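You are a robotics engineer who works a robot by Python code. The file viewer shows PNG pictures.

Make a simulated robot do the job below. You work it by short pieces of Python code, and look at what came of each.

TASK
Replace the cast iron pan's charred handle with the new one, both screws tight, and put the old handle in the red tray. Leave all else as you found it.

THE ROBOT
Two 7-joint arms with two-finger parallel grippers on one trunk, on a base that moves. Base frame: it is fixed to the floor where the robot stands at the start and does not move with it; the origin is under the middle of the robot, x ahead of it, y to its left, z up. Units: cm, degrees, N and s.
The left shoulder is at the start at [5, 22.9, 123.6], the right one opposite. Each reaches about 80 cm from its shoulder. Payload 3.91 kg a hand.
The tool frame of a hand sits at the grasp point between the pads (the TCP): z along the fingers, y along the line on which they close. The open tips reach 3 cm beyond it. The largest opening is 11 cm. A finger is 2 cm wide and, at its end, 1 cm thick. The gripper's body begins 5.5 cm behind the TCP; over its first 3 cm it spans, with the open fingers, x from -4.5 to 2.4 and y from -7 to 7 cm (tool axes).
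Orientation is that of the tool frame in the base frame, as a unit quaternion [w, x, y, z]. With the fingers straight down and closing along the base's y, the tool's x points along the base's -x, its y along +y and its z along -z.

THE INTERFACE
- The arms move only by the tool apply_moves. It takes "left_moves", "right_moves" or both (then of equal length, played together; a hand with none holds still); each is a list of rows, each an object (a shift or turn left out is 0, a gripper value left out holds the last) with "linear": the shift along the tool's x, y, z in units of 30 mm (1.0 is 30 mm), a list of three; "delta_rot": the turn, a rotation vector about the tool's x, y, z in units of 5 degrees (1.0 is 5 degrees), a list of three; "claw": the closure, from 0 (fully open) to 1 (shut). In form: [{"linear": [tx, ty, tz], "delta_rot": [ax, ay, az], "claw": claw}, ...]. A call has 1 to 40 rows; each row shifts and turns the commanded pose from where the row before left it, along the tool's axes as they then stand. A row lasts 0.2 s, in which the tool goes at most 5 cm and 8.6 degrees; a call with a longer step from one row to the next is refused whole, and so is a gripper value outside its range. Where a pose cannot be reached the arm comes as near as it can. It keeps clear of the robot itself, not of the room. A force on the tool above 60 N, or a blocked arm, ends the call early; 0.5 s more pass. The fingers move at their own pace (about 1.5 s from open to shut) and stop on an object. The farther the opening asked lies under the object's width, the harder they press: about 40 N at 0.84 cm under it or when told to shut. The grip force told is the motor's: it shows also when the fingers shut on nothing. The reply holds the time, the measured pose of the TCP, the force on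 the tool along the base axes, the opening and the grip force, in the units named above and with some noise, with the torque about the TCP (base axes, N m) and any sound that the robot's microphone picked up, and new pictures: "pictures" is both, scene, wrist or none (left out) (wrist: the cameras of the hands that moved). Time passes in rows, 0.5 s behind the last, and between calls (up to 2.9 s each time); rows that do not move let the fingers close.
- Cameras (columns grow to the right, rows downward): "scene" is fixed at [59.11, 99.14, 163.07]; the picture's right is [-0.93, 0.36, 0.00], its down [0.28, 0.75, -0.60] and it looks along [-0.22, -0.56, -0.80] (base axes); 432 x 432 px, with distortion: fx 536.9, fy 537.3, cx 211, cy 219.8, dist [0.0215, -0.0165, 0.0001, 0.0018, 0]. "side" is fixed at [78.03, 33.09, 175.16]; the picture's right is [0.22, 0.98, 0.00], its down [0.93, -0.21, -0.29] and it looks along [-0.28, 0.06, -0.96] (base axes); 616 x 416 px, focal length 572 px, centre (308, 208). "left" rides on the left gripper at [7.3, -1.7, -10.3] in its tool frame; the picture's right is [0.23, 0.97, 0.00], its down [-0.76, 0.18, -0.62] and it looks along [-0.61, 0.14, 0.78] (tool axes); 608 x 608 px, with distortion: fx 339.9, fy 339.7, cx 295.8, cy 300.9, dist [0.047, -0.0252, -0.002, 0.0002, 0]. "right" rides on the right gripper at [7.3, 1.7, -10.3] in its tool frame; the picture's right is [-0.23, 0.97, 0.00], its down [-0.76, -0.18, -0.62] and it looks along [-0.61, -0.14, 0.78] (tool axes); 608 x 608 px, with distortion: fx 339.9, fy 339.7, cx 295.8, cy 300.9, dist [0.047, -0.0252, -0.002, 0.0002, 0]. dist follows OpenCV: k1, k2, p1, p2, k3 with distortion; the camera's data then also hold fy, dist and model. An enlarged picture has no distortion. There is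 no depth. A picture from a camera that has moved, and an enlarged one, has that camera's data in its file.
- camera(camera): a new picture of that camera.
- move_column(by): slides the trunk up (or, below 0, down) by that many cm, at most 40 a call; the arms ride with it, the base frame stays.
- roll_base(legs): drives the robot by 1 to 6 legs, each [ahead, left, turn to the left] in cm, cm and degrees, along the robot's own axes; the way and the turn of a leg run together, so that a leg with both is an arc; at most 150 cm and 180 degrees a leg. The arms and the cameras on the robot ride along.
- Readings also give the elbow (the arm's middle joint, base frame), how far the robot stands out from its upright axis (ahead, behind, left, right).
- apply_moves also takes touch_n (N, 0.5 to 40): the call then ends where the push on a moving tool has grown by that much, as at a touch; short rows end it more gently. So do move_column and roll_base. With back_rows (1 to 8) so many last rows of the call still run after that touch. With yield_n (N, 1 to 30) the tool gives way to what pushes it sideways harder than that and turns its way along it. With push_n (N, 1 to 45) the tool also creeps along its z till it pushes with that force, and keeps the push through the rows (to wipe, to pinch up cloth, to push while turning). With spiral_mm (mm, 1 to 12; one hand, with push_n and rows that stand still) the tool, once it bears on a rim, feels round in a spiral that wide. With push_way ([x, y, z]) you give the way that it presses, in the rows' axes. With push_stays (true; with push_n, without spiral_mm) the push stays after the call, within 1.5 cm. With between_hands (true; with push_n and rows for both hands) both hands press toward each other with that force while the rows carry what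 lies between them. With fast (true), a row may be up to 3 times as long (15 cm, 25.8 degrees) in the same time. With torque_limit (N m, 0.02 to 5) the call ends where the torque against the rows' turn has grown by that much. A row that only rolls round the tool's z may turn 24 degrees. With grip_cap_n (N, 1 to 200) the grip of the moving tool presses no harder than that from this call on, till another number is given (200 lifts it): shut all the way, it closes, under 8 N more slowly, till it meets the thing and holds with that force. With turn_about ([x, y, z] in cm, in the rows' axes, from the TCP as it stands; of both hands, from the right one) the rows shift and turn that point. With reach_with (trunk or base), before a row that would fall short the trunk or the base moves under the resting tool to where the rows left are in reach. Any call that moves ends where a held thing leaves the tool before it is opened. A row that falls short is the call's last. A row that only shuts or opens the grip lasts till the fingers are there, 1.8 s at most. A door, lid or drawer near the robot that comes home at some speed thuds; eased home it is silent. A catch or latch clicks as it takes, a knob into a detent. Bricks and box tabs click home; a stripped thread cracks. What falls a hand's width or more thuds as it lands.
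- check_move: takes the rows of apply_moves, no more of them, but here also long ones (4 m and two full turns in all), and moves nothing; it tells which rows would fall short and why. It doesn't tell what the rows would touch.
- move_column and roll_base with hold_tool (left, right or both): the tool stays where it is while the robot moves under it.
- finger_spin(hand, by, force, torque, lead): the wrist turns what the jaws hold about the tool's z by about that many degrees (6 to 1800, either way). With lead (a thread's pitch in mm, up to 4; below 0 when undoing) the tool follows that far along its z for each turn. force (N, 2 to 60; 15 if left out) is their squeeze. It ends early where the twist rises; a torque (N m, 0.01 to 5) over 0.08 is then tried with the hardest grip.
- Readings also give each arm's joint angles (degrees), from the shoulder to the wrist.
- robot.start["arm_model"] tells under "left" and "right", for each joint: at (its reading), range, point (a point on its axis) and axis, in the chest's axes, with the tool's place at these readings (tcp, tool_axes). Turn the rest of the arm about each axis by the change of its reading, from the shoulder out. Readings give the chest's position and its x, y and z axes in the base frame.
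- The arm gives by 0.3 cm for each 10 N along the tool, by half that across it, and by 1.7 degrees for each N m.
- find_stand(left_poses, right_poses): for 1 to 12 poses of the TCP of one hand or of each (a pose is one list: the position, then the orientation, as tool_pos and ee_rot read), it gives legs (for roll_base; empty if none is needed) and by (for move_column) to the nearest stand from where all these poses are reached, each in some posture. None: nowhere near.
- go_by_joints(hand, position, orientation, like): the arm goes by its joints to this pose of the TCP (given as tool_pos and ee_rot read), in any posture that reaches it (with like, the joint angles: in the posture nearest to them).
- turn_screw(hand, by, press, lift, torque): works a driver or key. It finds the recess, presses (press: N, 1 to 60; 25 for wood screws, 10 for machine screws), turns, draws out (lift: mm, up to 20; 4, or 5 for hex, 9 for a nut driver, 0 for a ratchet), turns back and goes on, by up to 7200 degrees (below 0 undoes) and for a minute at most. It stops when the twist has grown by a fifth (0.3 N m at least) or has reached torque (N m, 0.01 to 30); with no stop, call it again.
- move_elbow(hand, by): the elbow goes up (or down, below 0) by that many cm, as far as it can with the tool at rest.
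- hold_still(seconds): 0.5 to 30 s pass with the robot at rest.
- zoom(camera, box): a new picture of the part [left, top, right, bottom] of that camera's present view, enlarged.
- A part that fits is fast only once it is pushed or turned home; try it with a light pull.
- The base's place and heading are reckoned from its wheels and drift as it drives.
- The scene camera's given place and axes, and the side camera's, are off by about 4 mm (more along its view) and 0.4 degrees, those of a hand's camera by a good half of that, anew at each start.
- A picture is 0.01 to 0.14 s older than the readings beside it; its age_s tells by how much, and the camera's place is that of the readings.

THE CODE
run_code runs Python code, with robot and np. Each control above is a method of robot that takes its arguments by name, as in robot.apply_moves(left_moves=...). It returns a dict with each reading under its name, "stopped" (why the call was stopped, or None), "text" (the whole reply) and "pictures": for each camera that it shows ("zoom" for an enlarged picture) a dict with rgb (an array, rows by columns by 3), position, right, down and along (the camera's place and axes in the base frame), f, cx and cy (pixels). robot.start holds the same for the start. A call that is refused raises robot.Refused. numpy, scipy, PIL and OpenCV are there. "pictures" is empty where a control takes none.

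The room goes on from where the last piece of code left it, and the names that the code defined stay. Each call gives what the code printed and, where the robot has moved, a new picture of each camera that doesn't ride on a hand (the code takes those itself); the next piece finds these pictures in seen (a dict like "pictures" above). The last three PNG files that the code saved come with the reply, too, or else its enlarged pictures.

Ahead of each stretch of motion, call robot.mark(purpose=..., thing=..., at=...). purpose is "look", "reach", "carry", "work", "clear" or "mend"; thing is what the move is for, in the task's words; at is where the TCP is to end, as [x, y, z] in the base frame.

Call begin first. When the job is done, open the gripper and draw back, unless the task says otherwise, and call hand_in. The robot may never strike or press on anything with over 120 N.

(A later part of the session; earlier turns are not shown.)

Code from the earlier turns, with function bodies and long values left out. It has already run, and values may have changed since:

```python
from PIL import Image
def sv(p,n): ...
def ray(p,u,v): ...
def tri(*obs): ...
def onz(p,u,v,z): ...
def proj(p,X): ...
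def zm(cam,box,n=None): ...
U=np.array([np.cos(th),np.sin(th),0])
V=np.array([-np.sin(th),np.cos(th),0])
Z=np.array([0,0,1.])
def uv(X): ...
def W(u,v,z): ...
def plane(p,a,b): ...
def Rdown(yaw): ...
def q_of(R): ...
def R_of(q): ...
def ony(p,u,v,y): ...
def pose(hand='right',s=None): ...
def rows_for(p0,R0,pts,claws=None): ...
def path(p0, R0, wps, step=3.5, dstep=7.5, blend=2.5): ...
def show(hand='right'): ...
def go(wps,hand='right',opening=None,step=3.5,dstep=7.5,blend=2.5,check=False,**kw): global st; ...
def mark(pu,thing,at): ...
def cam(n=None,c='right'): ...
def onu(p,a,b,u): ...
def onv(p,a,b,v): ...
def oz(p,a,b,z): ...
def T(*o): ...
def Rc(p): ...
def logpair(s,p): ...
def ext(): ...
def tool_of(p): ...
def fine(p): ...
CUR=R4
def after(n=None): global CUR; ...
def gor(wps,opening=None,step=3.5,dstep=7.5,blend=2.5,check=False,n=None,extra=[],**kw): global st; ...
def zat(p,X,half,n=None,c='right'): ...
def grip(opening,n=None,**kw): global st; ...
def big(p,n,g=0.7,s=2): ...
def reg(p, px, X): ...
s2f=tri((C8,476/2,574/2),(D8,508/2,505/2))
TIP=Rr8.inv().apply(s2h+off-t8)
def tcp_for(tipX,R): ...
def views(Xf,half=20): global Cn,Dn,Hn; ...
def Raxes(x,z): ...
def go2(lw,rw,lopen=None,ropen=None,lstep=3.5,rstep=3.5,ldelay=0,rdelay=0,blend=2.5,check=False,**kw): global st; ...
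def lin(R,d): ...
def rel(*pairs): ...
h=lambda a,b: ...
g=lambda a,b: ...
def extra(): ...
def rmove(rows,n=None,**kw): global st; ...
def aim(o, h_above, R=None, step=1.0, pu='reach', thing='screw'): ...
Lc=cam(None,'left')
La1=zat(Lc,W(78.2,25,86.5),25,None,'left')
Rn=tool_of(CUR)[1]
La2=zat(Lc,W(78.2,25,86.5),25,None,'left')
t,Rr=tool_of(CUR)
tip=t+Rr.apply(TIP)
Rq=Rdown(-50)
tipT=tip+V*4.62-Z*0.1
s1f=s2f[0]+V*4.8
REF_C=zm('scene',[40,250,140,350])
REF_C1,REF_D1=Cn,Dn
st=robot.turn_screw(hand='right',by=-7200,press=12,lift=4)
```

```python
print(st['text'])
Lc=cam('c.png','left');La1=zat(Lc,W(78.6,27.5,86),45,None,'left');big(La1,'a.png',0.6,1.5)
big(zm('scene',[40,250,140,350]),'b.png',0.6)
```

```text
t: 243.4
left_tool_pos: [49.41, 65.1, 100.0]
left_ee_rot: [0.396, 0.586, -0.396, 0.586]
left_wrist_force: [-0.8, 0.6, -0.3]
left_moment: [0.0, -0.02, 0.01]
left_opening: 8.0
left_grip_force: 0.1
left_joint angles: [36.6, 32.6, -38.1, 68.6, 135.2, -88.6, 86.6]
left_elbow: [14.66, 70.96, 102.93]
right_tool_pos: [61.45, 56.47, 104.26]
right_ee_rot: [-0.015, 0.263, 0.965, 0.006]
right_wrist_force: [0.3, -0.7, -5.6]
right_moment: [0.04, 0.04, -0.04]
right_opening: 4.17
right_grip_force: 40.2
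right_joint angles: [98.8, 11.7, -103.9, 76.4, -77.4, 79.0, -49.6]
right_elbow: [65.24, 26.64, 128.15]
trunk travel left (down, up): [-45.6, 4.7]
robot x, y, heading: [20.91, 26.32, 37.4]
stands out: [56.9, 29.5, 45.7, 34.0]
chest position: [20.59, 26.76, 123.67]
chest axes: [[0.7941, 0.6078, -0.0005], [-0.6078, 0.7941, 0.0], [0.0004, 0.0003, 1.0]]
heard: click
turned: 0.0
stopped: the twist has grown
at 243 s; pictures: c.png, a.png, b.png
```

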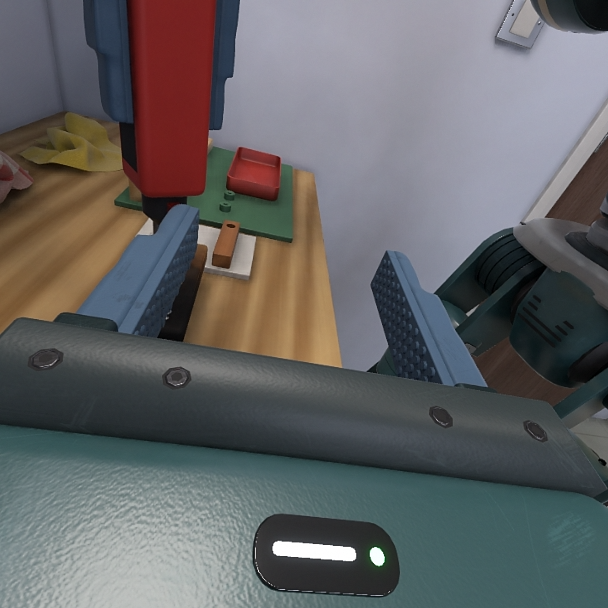

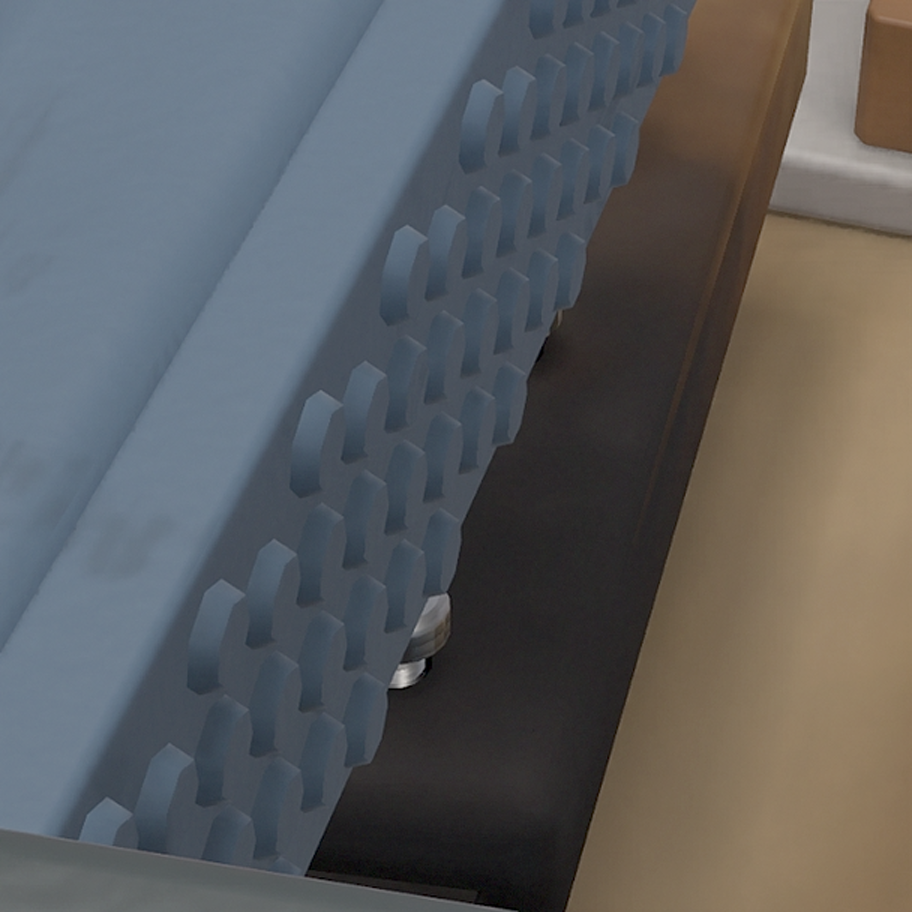

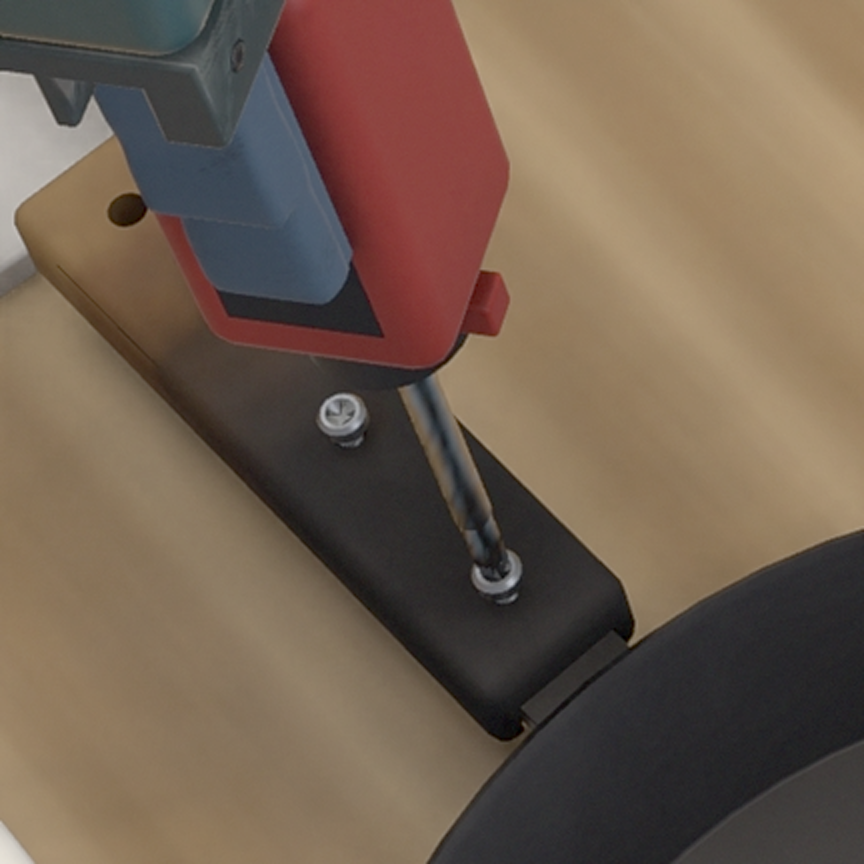

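```python
mark('work','screw',tool_of(CUR)[0])
still={'linear':[0,0,0]}
rmove([still]*14,push_n=12)
views(s1f+[0,0,1])
```

```text
['t: 246.4', "right joints allow a turn about the tool's z of: [240.0, -120.0]", 'heard: click']
t 246.4 stop None | uvz [ 78.272  29.292 104.22 ] yaw -53.9 lean [-0.29  1.68] F [ 0.6 -0.9  8. ] M [-0.09, -0.15, -0.73] open 4.17 grip 39.8 J [98.7, 11.6, -104.0, 76.2, -77.9, 78.7, -48.1] elb [ 70.   0. 128.]
fine [ 78.349  29.404 104.262] yaw -54.02 lean [-0.25  1.77]
at 246 s; pictures: scene, side, a.png, b.png, c.png
```

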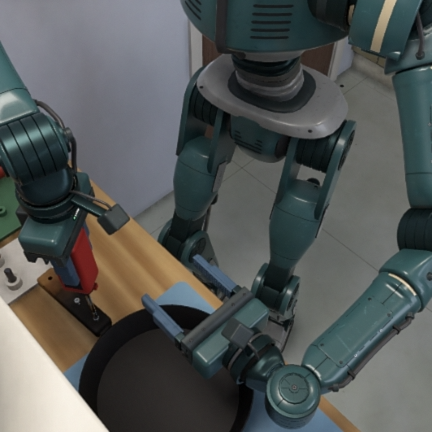

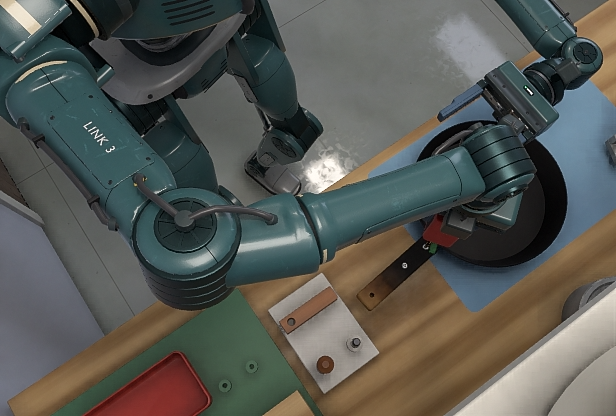

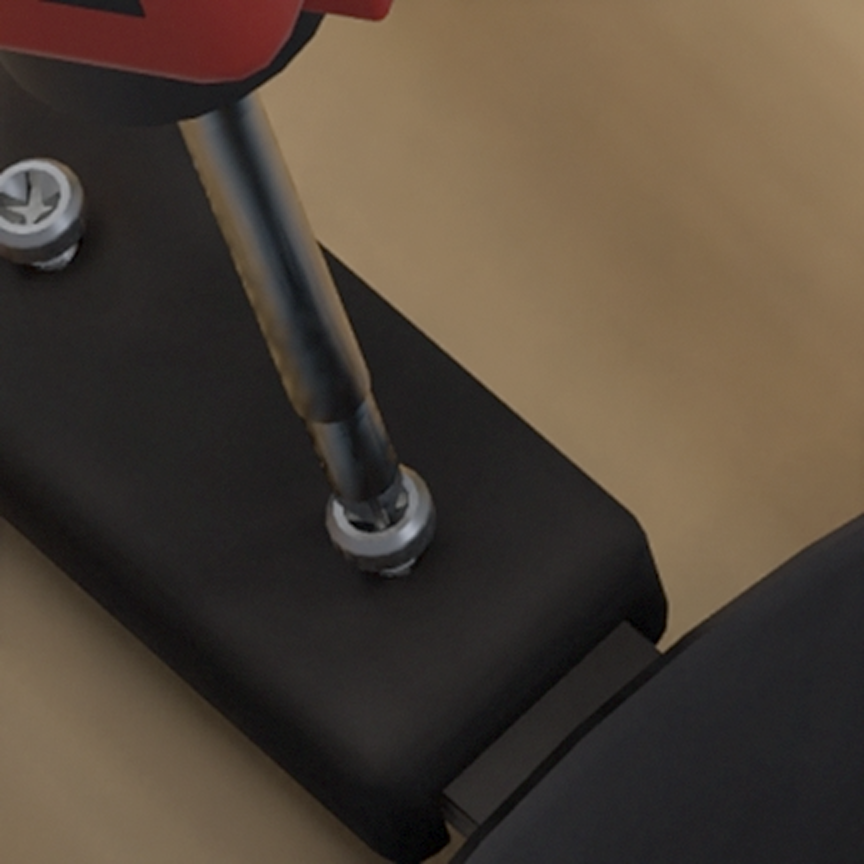

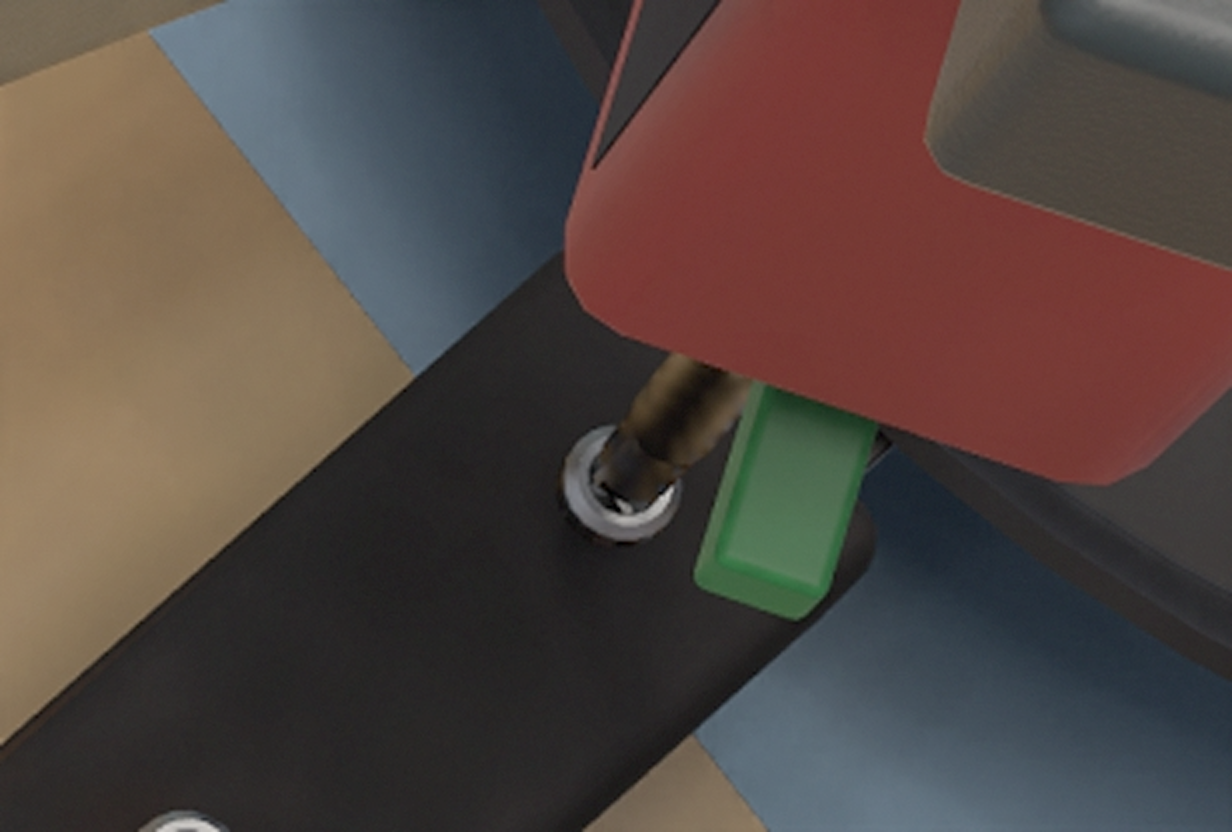

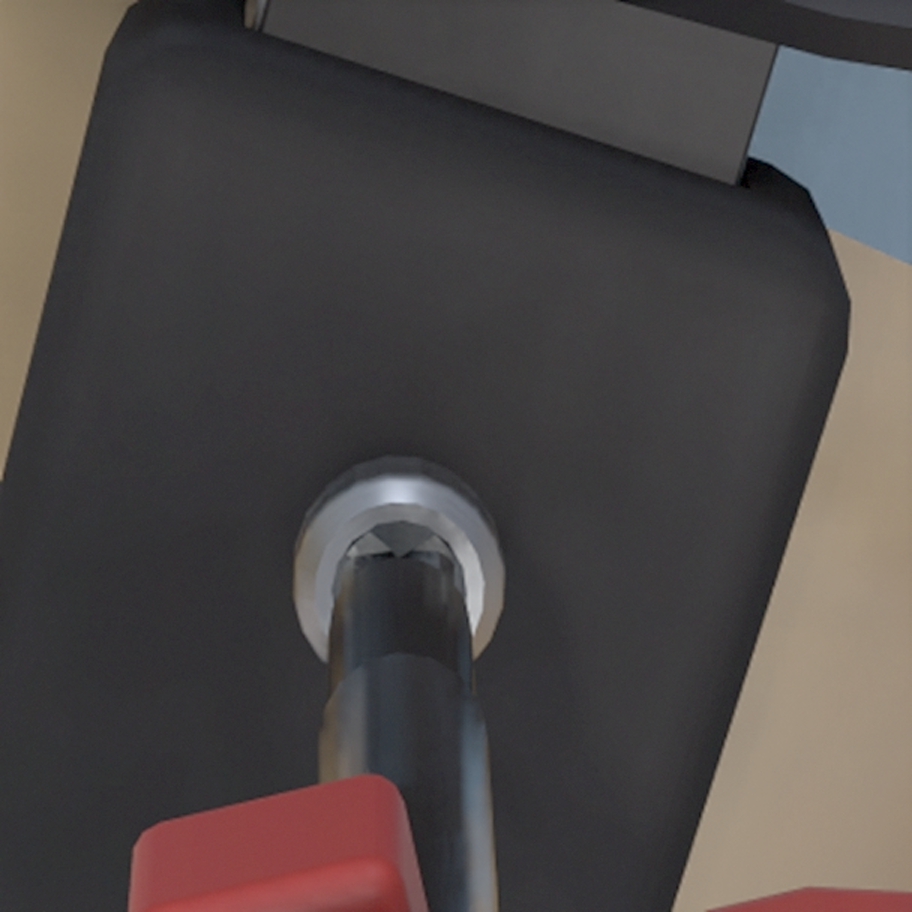

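```python
Rn=tool_of(cam())[1]
mark('mend','screw',tool_of(CUR)[0]+Z*0.1)
rmove([lin(Rn,Z*0.12)]*3+[still]*3)
views(s1f+U*0.7-V*1.5+[0,0,1],half=24)
```

```text
['t: 247.7', "right joints allow a turn about the tool's z of: [240.0, -120.0]"]
t 247.7 stop None | uvz [ 78.17   29.279 104.25 ] yaw -53.9 lean [-0.15  1.86] F [2.6 0.  2. ] M [0.21, -0.3, -0.83] open 4.17 grip 40.3 J [98.9, 11.9, -104.1, 77.0, -78.1, 78.5, -47.7] elb [ 70.   0. 128.]
fine [ 78.305  29.343 104.197] yaw -53.99 lean [-0.24  1.84]
at 248 s; pictures: scene, side, a.png, b.png, c.png
```

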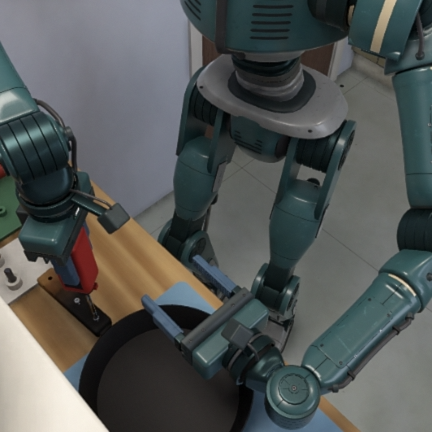

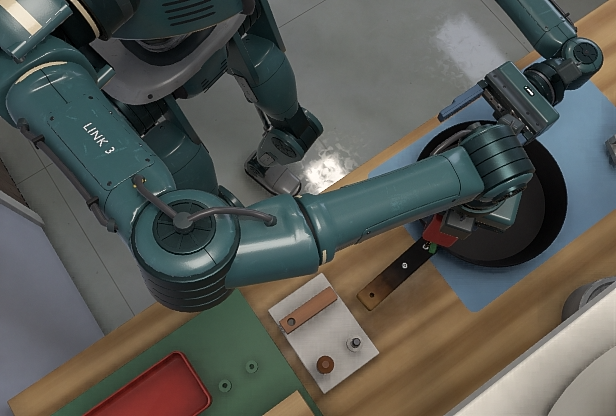

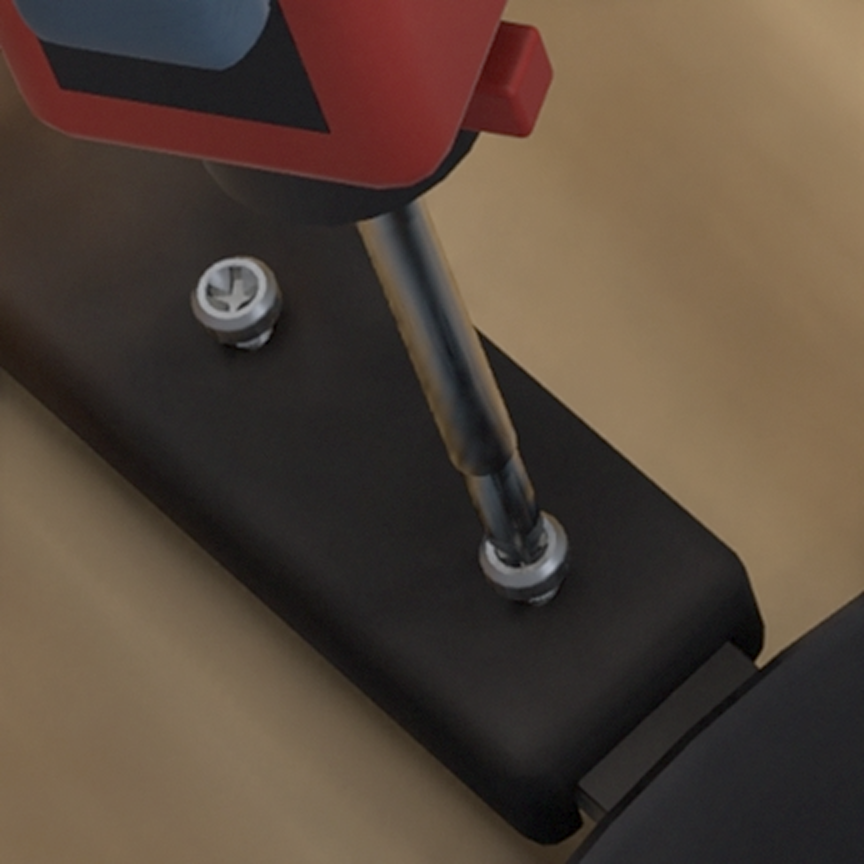

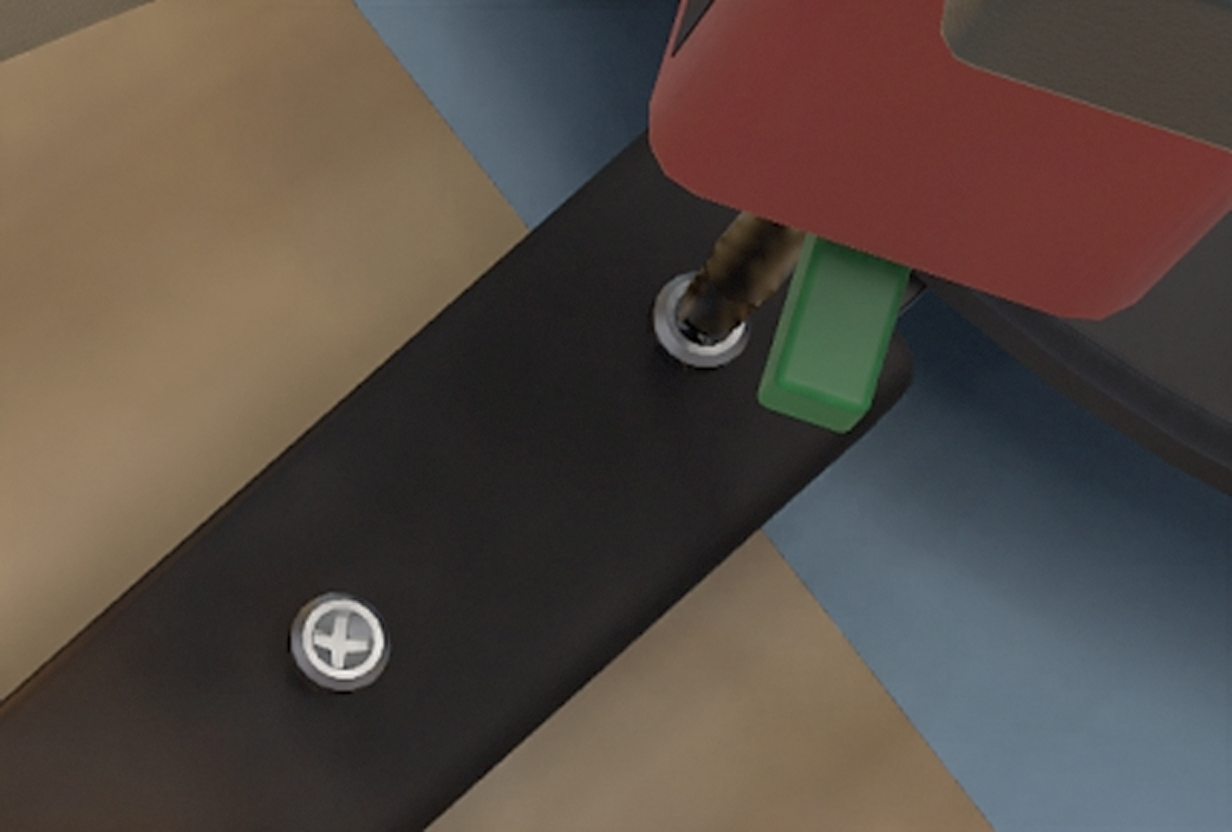

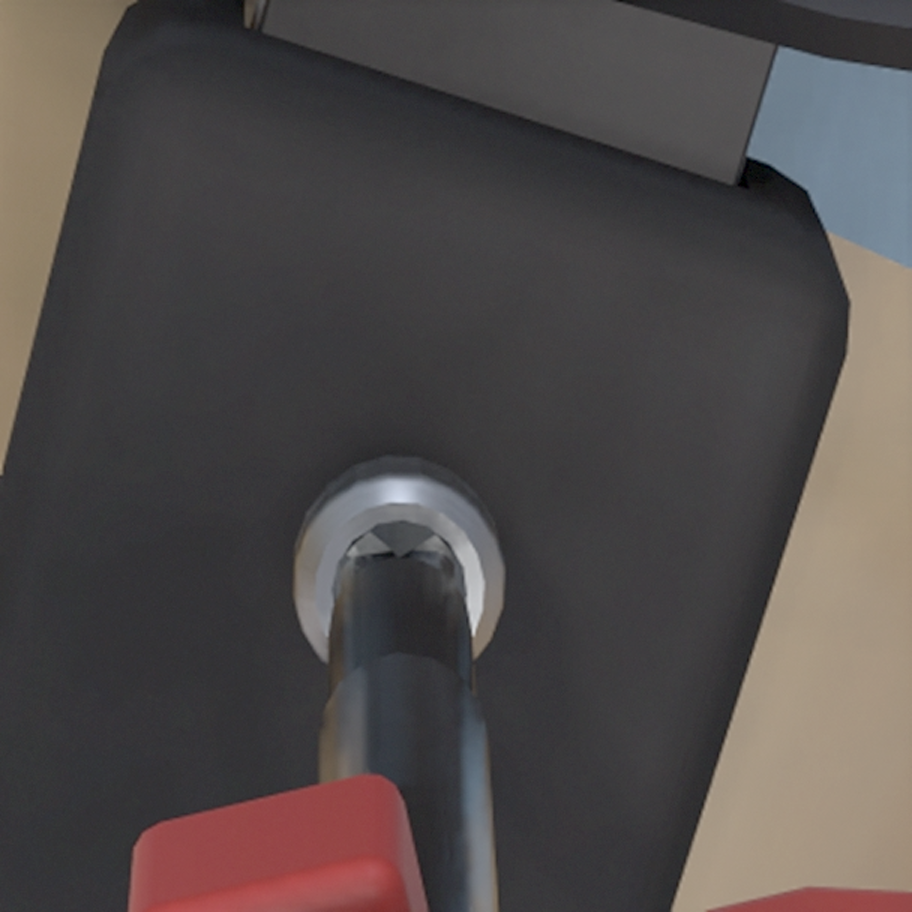

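```python
t,Rr=tool_of(cam());tip=t+Rr.apply(TIP);print(uv(tip))
Rq=Rdown(-58)
mark('mend','screw',tcp_for(tip,Rq))
gor([(tcp_for(tip+U*0.1,Rq),Rq)],step=0.25,dstep=1.5,extra=[still]*3)
rmove([{'delta_rot':[0,0,0.8]}]*5+[still]*3,torque_limit=0.6)
views(s1f+U*0.7-V*1.5+[0,0,1],half=24)
```

```text
[78.404 29.777 85.791]
t 249.0 stop None | uvz [ 78.325  29.982 104.26 ] yaw -56.3 lean [-0.09  0.07] F [2.  0.4 5.5] M [0.08, -0.22, -0.01] open 4.17 grip 39.6 J [98.9, 9.6, -104.5, 74.4, -77.8, 80.1, -45.6] elb [ 70.   1. 128.]
fine [ 78.266  29.766 104.25 ] yaw -56.26 lean [-0.1   0.02]
['t: 250.7', "right joints allow a turn about the tool's z of: [210.0, -140.0]"]
t 250.7 stop None | uvz [ 78.297  29.993 104.2  ] yaw -76.4 lean [ 0.39 -0.27] F [2.6 0.3 5.6] M [0.18, -0.38, 0.02] open 4.17 grip 39.5 J [99.6, 9.2, -105.5, 74.5, -77.4, 79.4, -25.4] elb [ 70.   2. 128.]
fine [ 78.312  30.019 104.229] yaw -76.29 lean [ 0.42 -0.1 ]
at 251 s; pictures: scene, side, a.png, b.png, c.png
```

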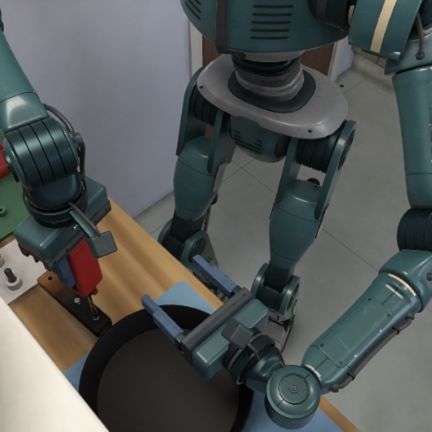

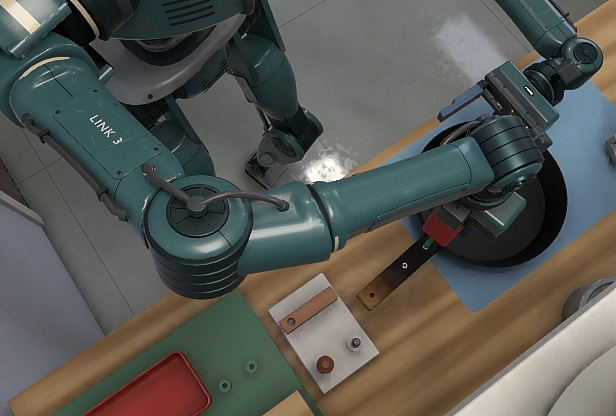

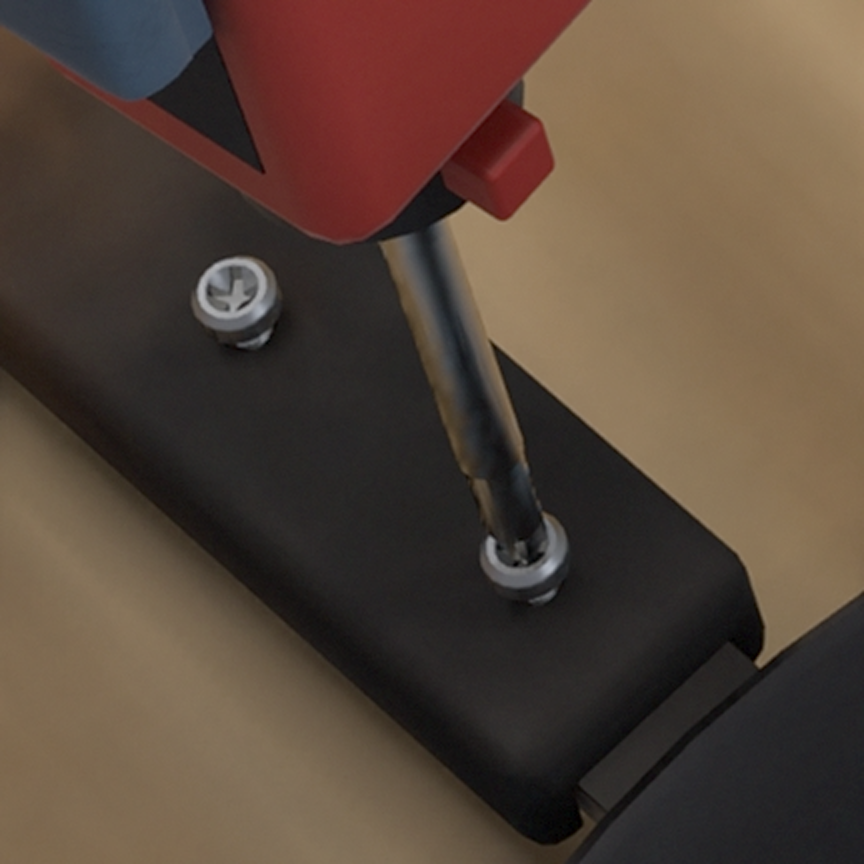

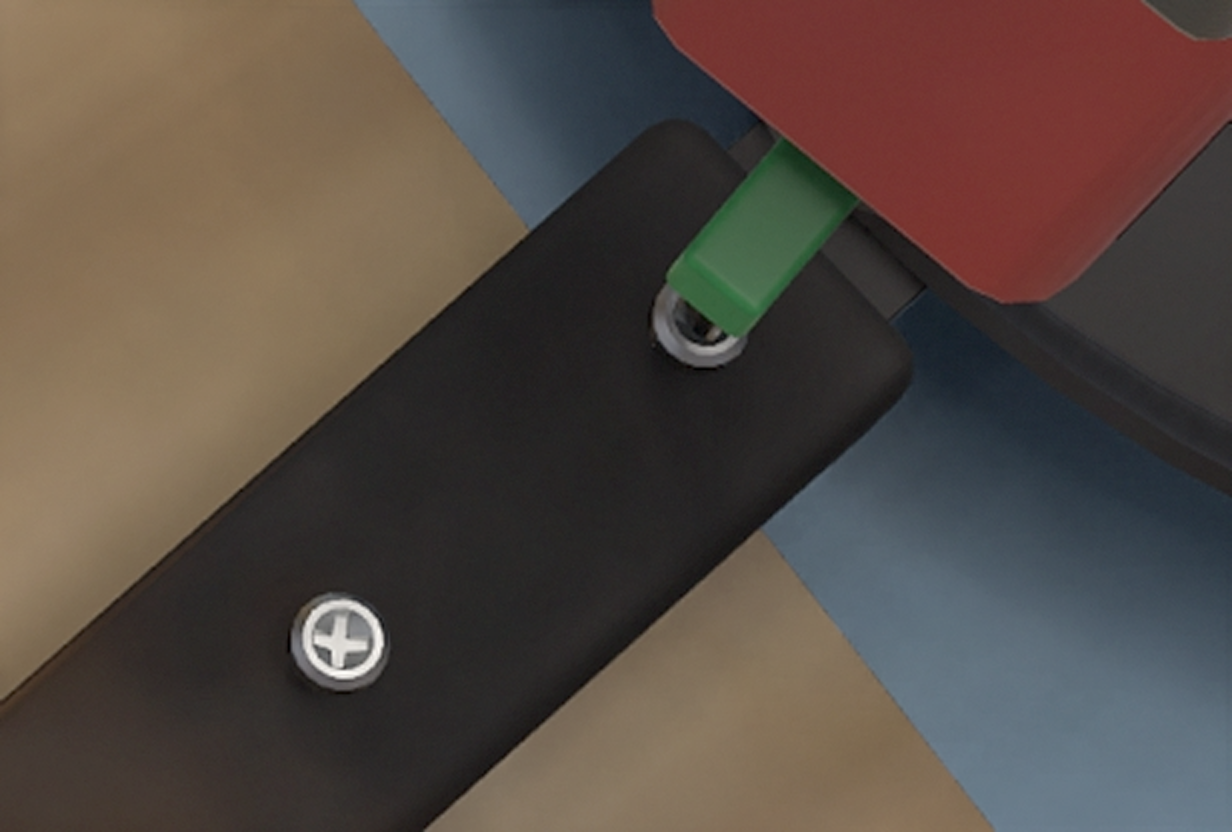

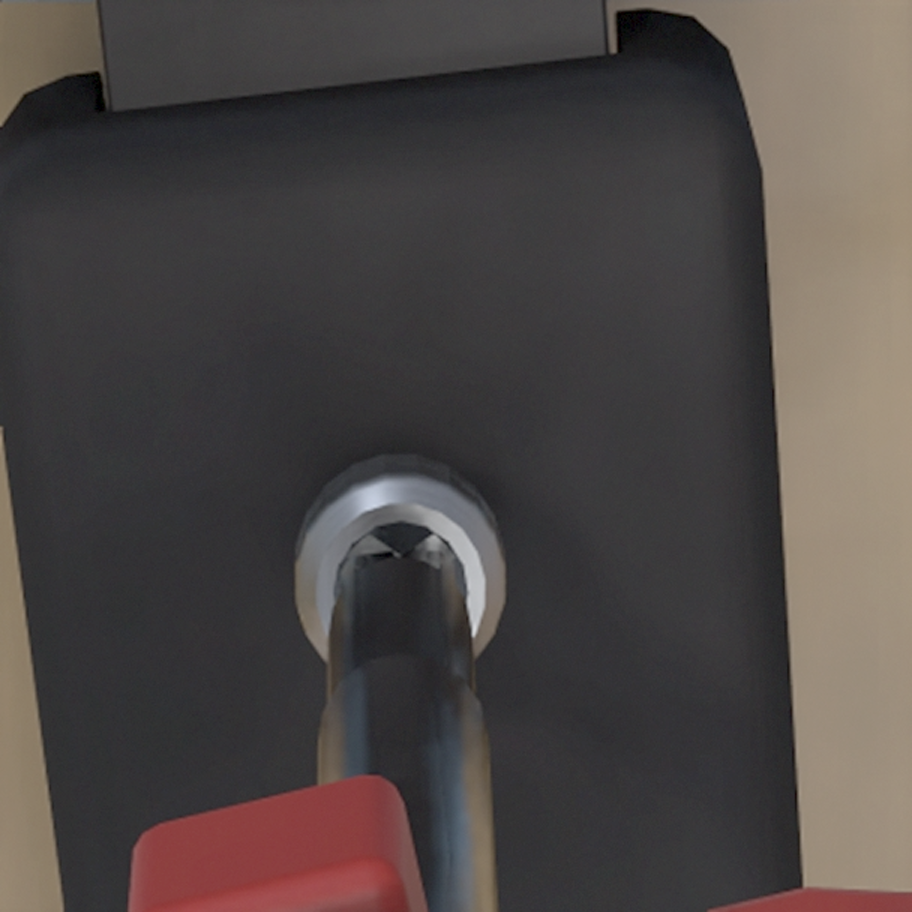

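```python
print('s2',T((Cn,*h(237,300)),(Dn,*h(340,641))),'s1',T((Cn,*h(525,557)),(Dn,*h(702,321))))
print('ref s2',T((REF_C1,*h(121,130)),(REF_D1,*h(89,770))),'ref s1 tight',T((REF_C1,*h(433,492)),(REF_D1,*h(559,446))))
big(zm('scene',[30,250,130,350]),'a.png',0.6);big(REF_C,'b.png',0.6)
Lc=cam(None,'left');big(zat(Lc,W(78.6,27.5,86),45,None,'left'),'c.png',0.6,1.5)
```

```text
s2 (array([79.04 , 24.177, 85.596]), [0.161, 0.161]) s1 (array([78.553, 28.783, 85.541]), [0.155, 0.155])
ref s2 (array([78.003, 24.031, 85.619]), [0.156, 0.156]) ref s1 tight (array([78.001, 28.694, 85.184]), [0.144, 0.144])
at 251 s; pictures: a.png, b.png, c.png
```

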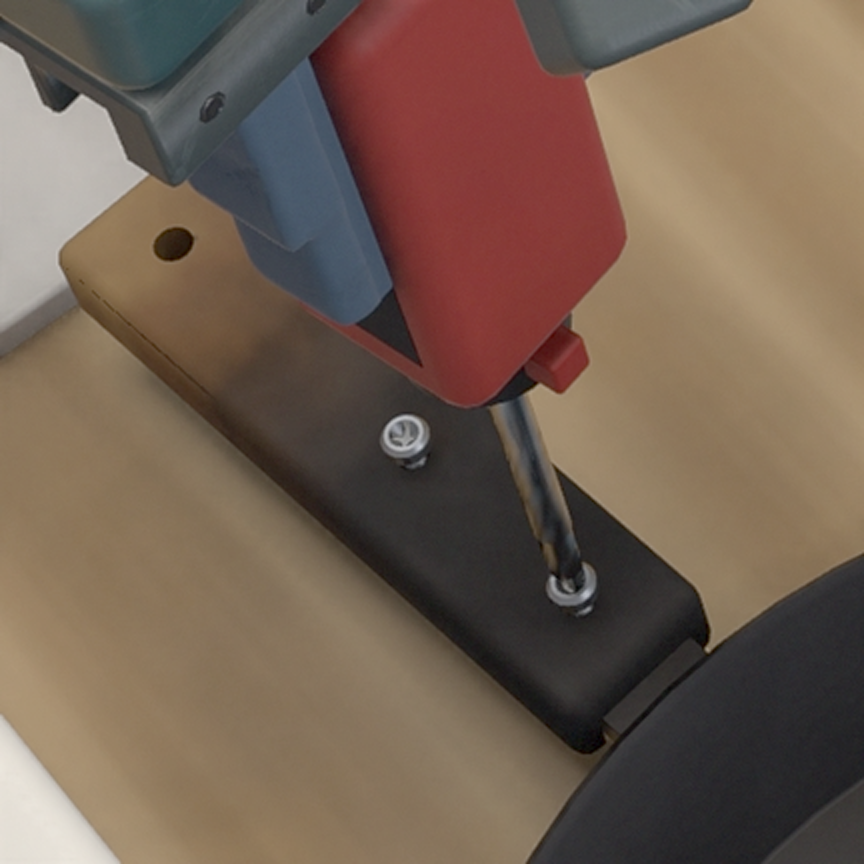

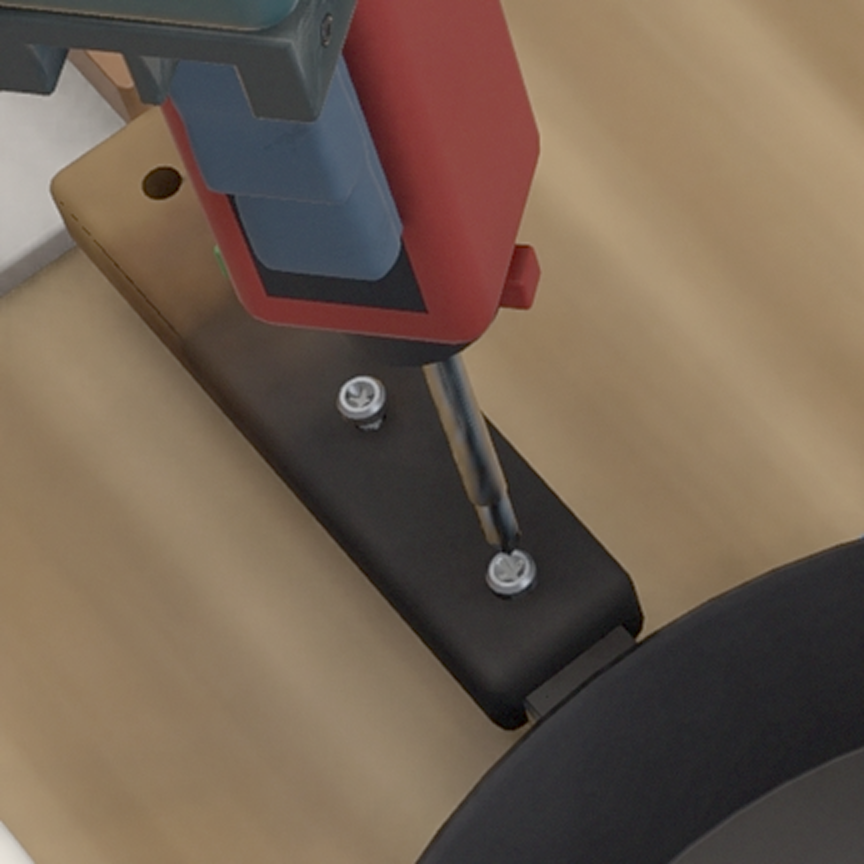

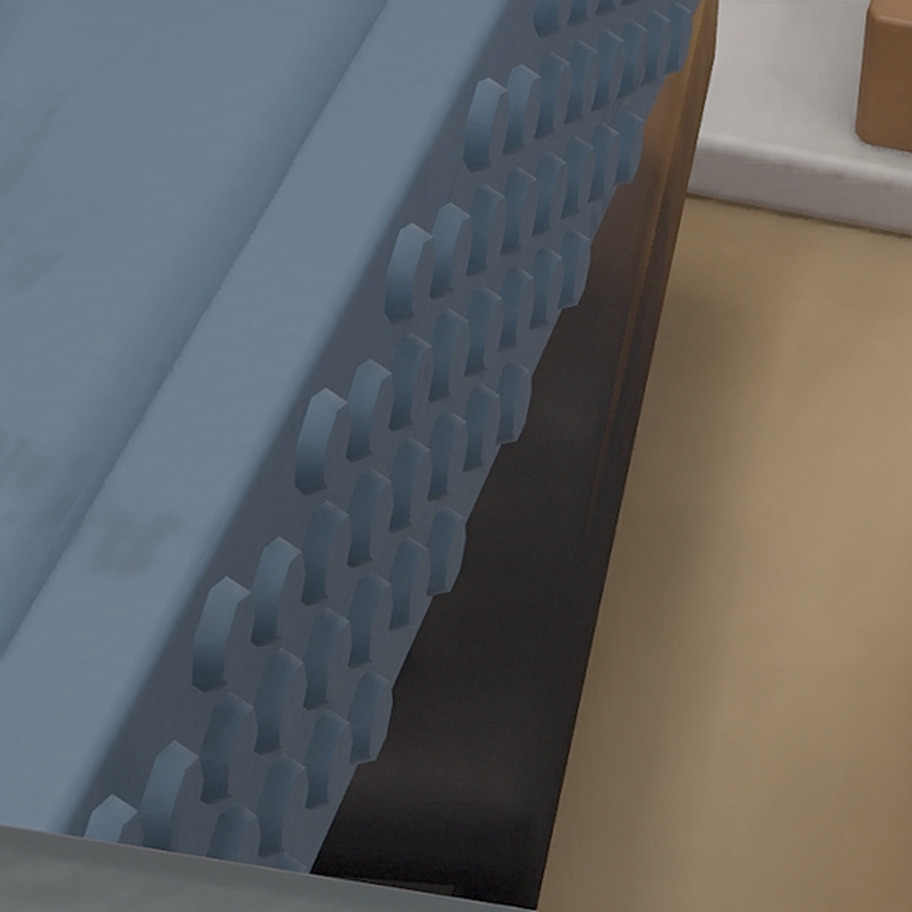

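```python
t,Rr=tool_of(cam())
mark('mend','screw',t)
rows=[lin(Rr,U*0.11+Z*0.06)]*2+[{'delta_rot':[0,0,-1.0]}]*15+[still]*2
rmove(rows,torque_limit=0.35,turn_about=[-0.15,0.03,18.4])
views(s1f+U*0.7-V*1.5+[0,0,1],half=24)
```

```text
['t: 254.6', "right joints allow a turn about the tool's z of: [280.0, -70.0]"]
t 254.6 stop None | uvz [ 78.123  29.751 104.3  ] yaw -1.4 lean [-0.56 -0.47] F [-0.2 -0.2  3.9] M [-0.11, -0.08, 0.03] open 4.17 grip 40.1 J [96.4, 10.0, -100.6, 74.0, -80.8, 83.3, -100.5] elb [ 71.   1. 127.]
fine [ 78.14   29.619 104.221] yaw -1.37 lean [-0.59 -0.52]
at 255 s; pictures: scene, side, a.png, b.png, c.png
```

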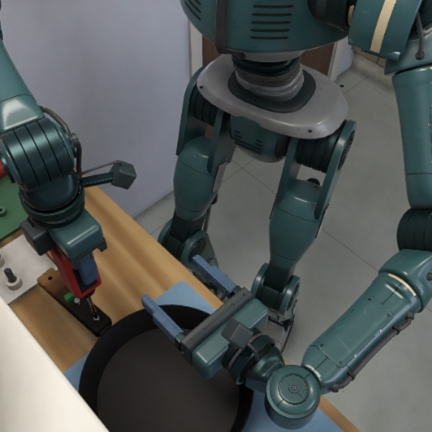

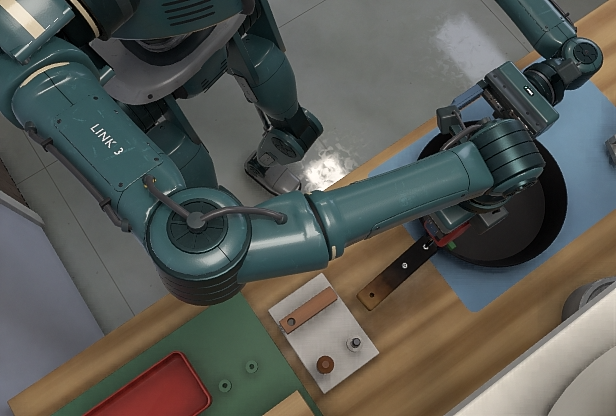

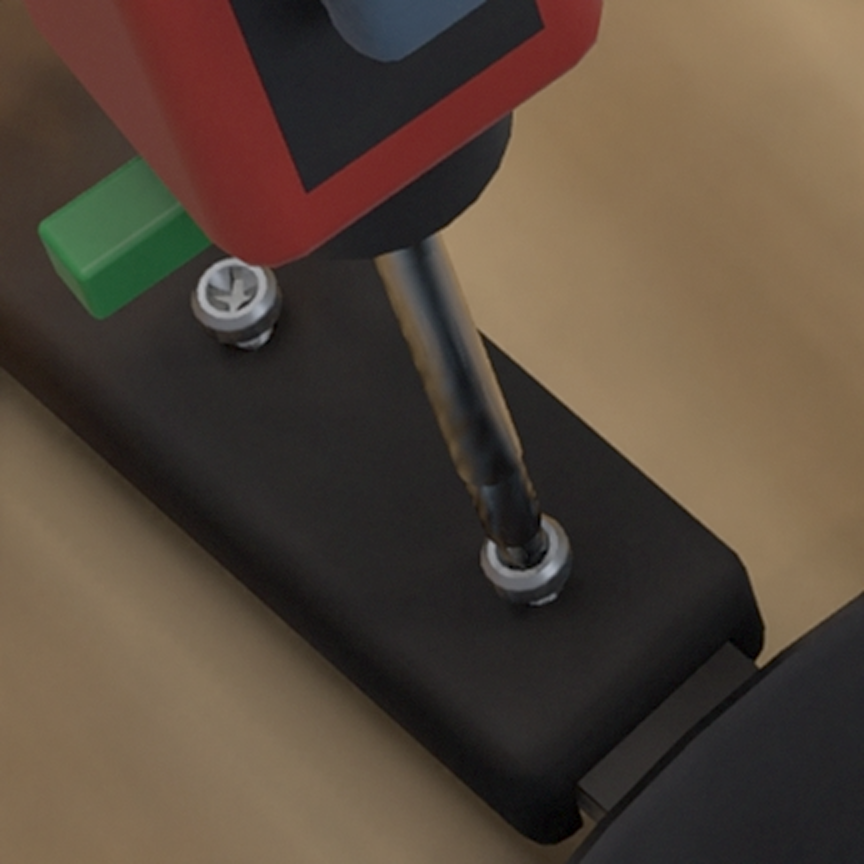

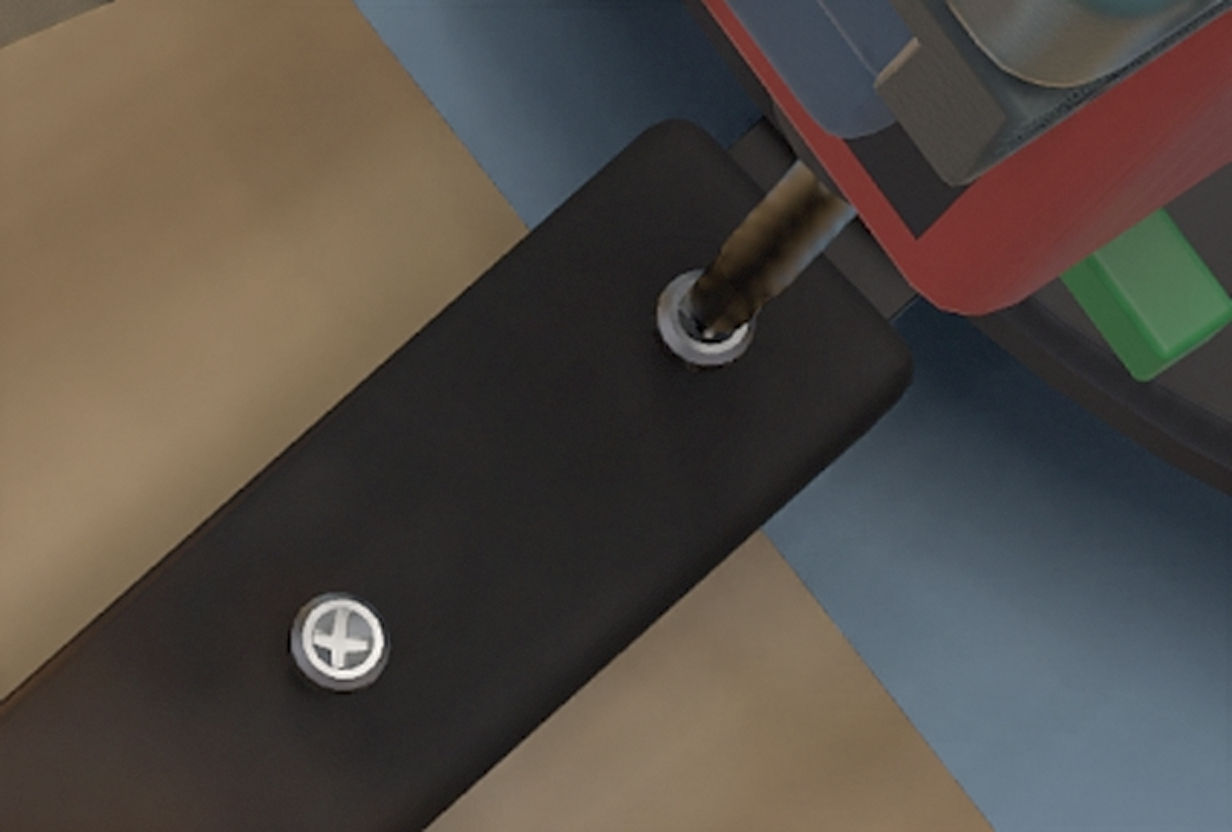

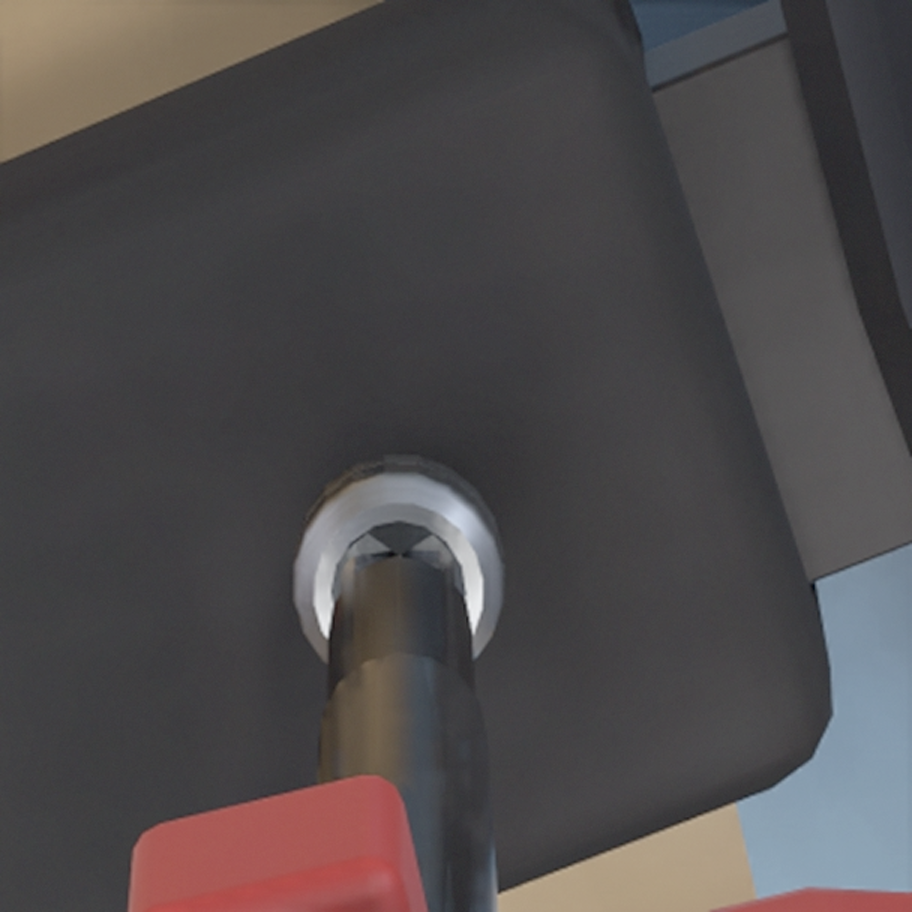

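```python
t,Rr=tool_of(cam());SEAT1=(t,Rr)
mark('carry','screw',t+Z*1.8)
rmove([lin(Rr,Z*0.08)]*10+[lin(Rr,Z*0.14)]*9)
views(s1f+U*0.7-V*1.5+[0,0,1],half=24)
```

```text
['t: 258.7', "right joints allow a turn about the tool's z of: [280.0, -70.0]"]
t 258.7 stop None | uvz [ 78.376  29.735 106.1  ] yaw -1.6 lean [-0.5  -0.13] F [-0.8  0.7 -3. ] M [0.01, 0.02, -0.01] open 4.17 grip 39.2 J [99.0, 10.1, -101.0, 73.9, -78.3, 83.8, -100.7] elb [ 70.   1. 128.]
fine [ 78.351  29.68  106.005] yaw -1.52 lean [-0.59 -0.21]
at 259 s; pictures: scene, side, a.png, b.png, c.png
```

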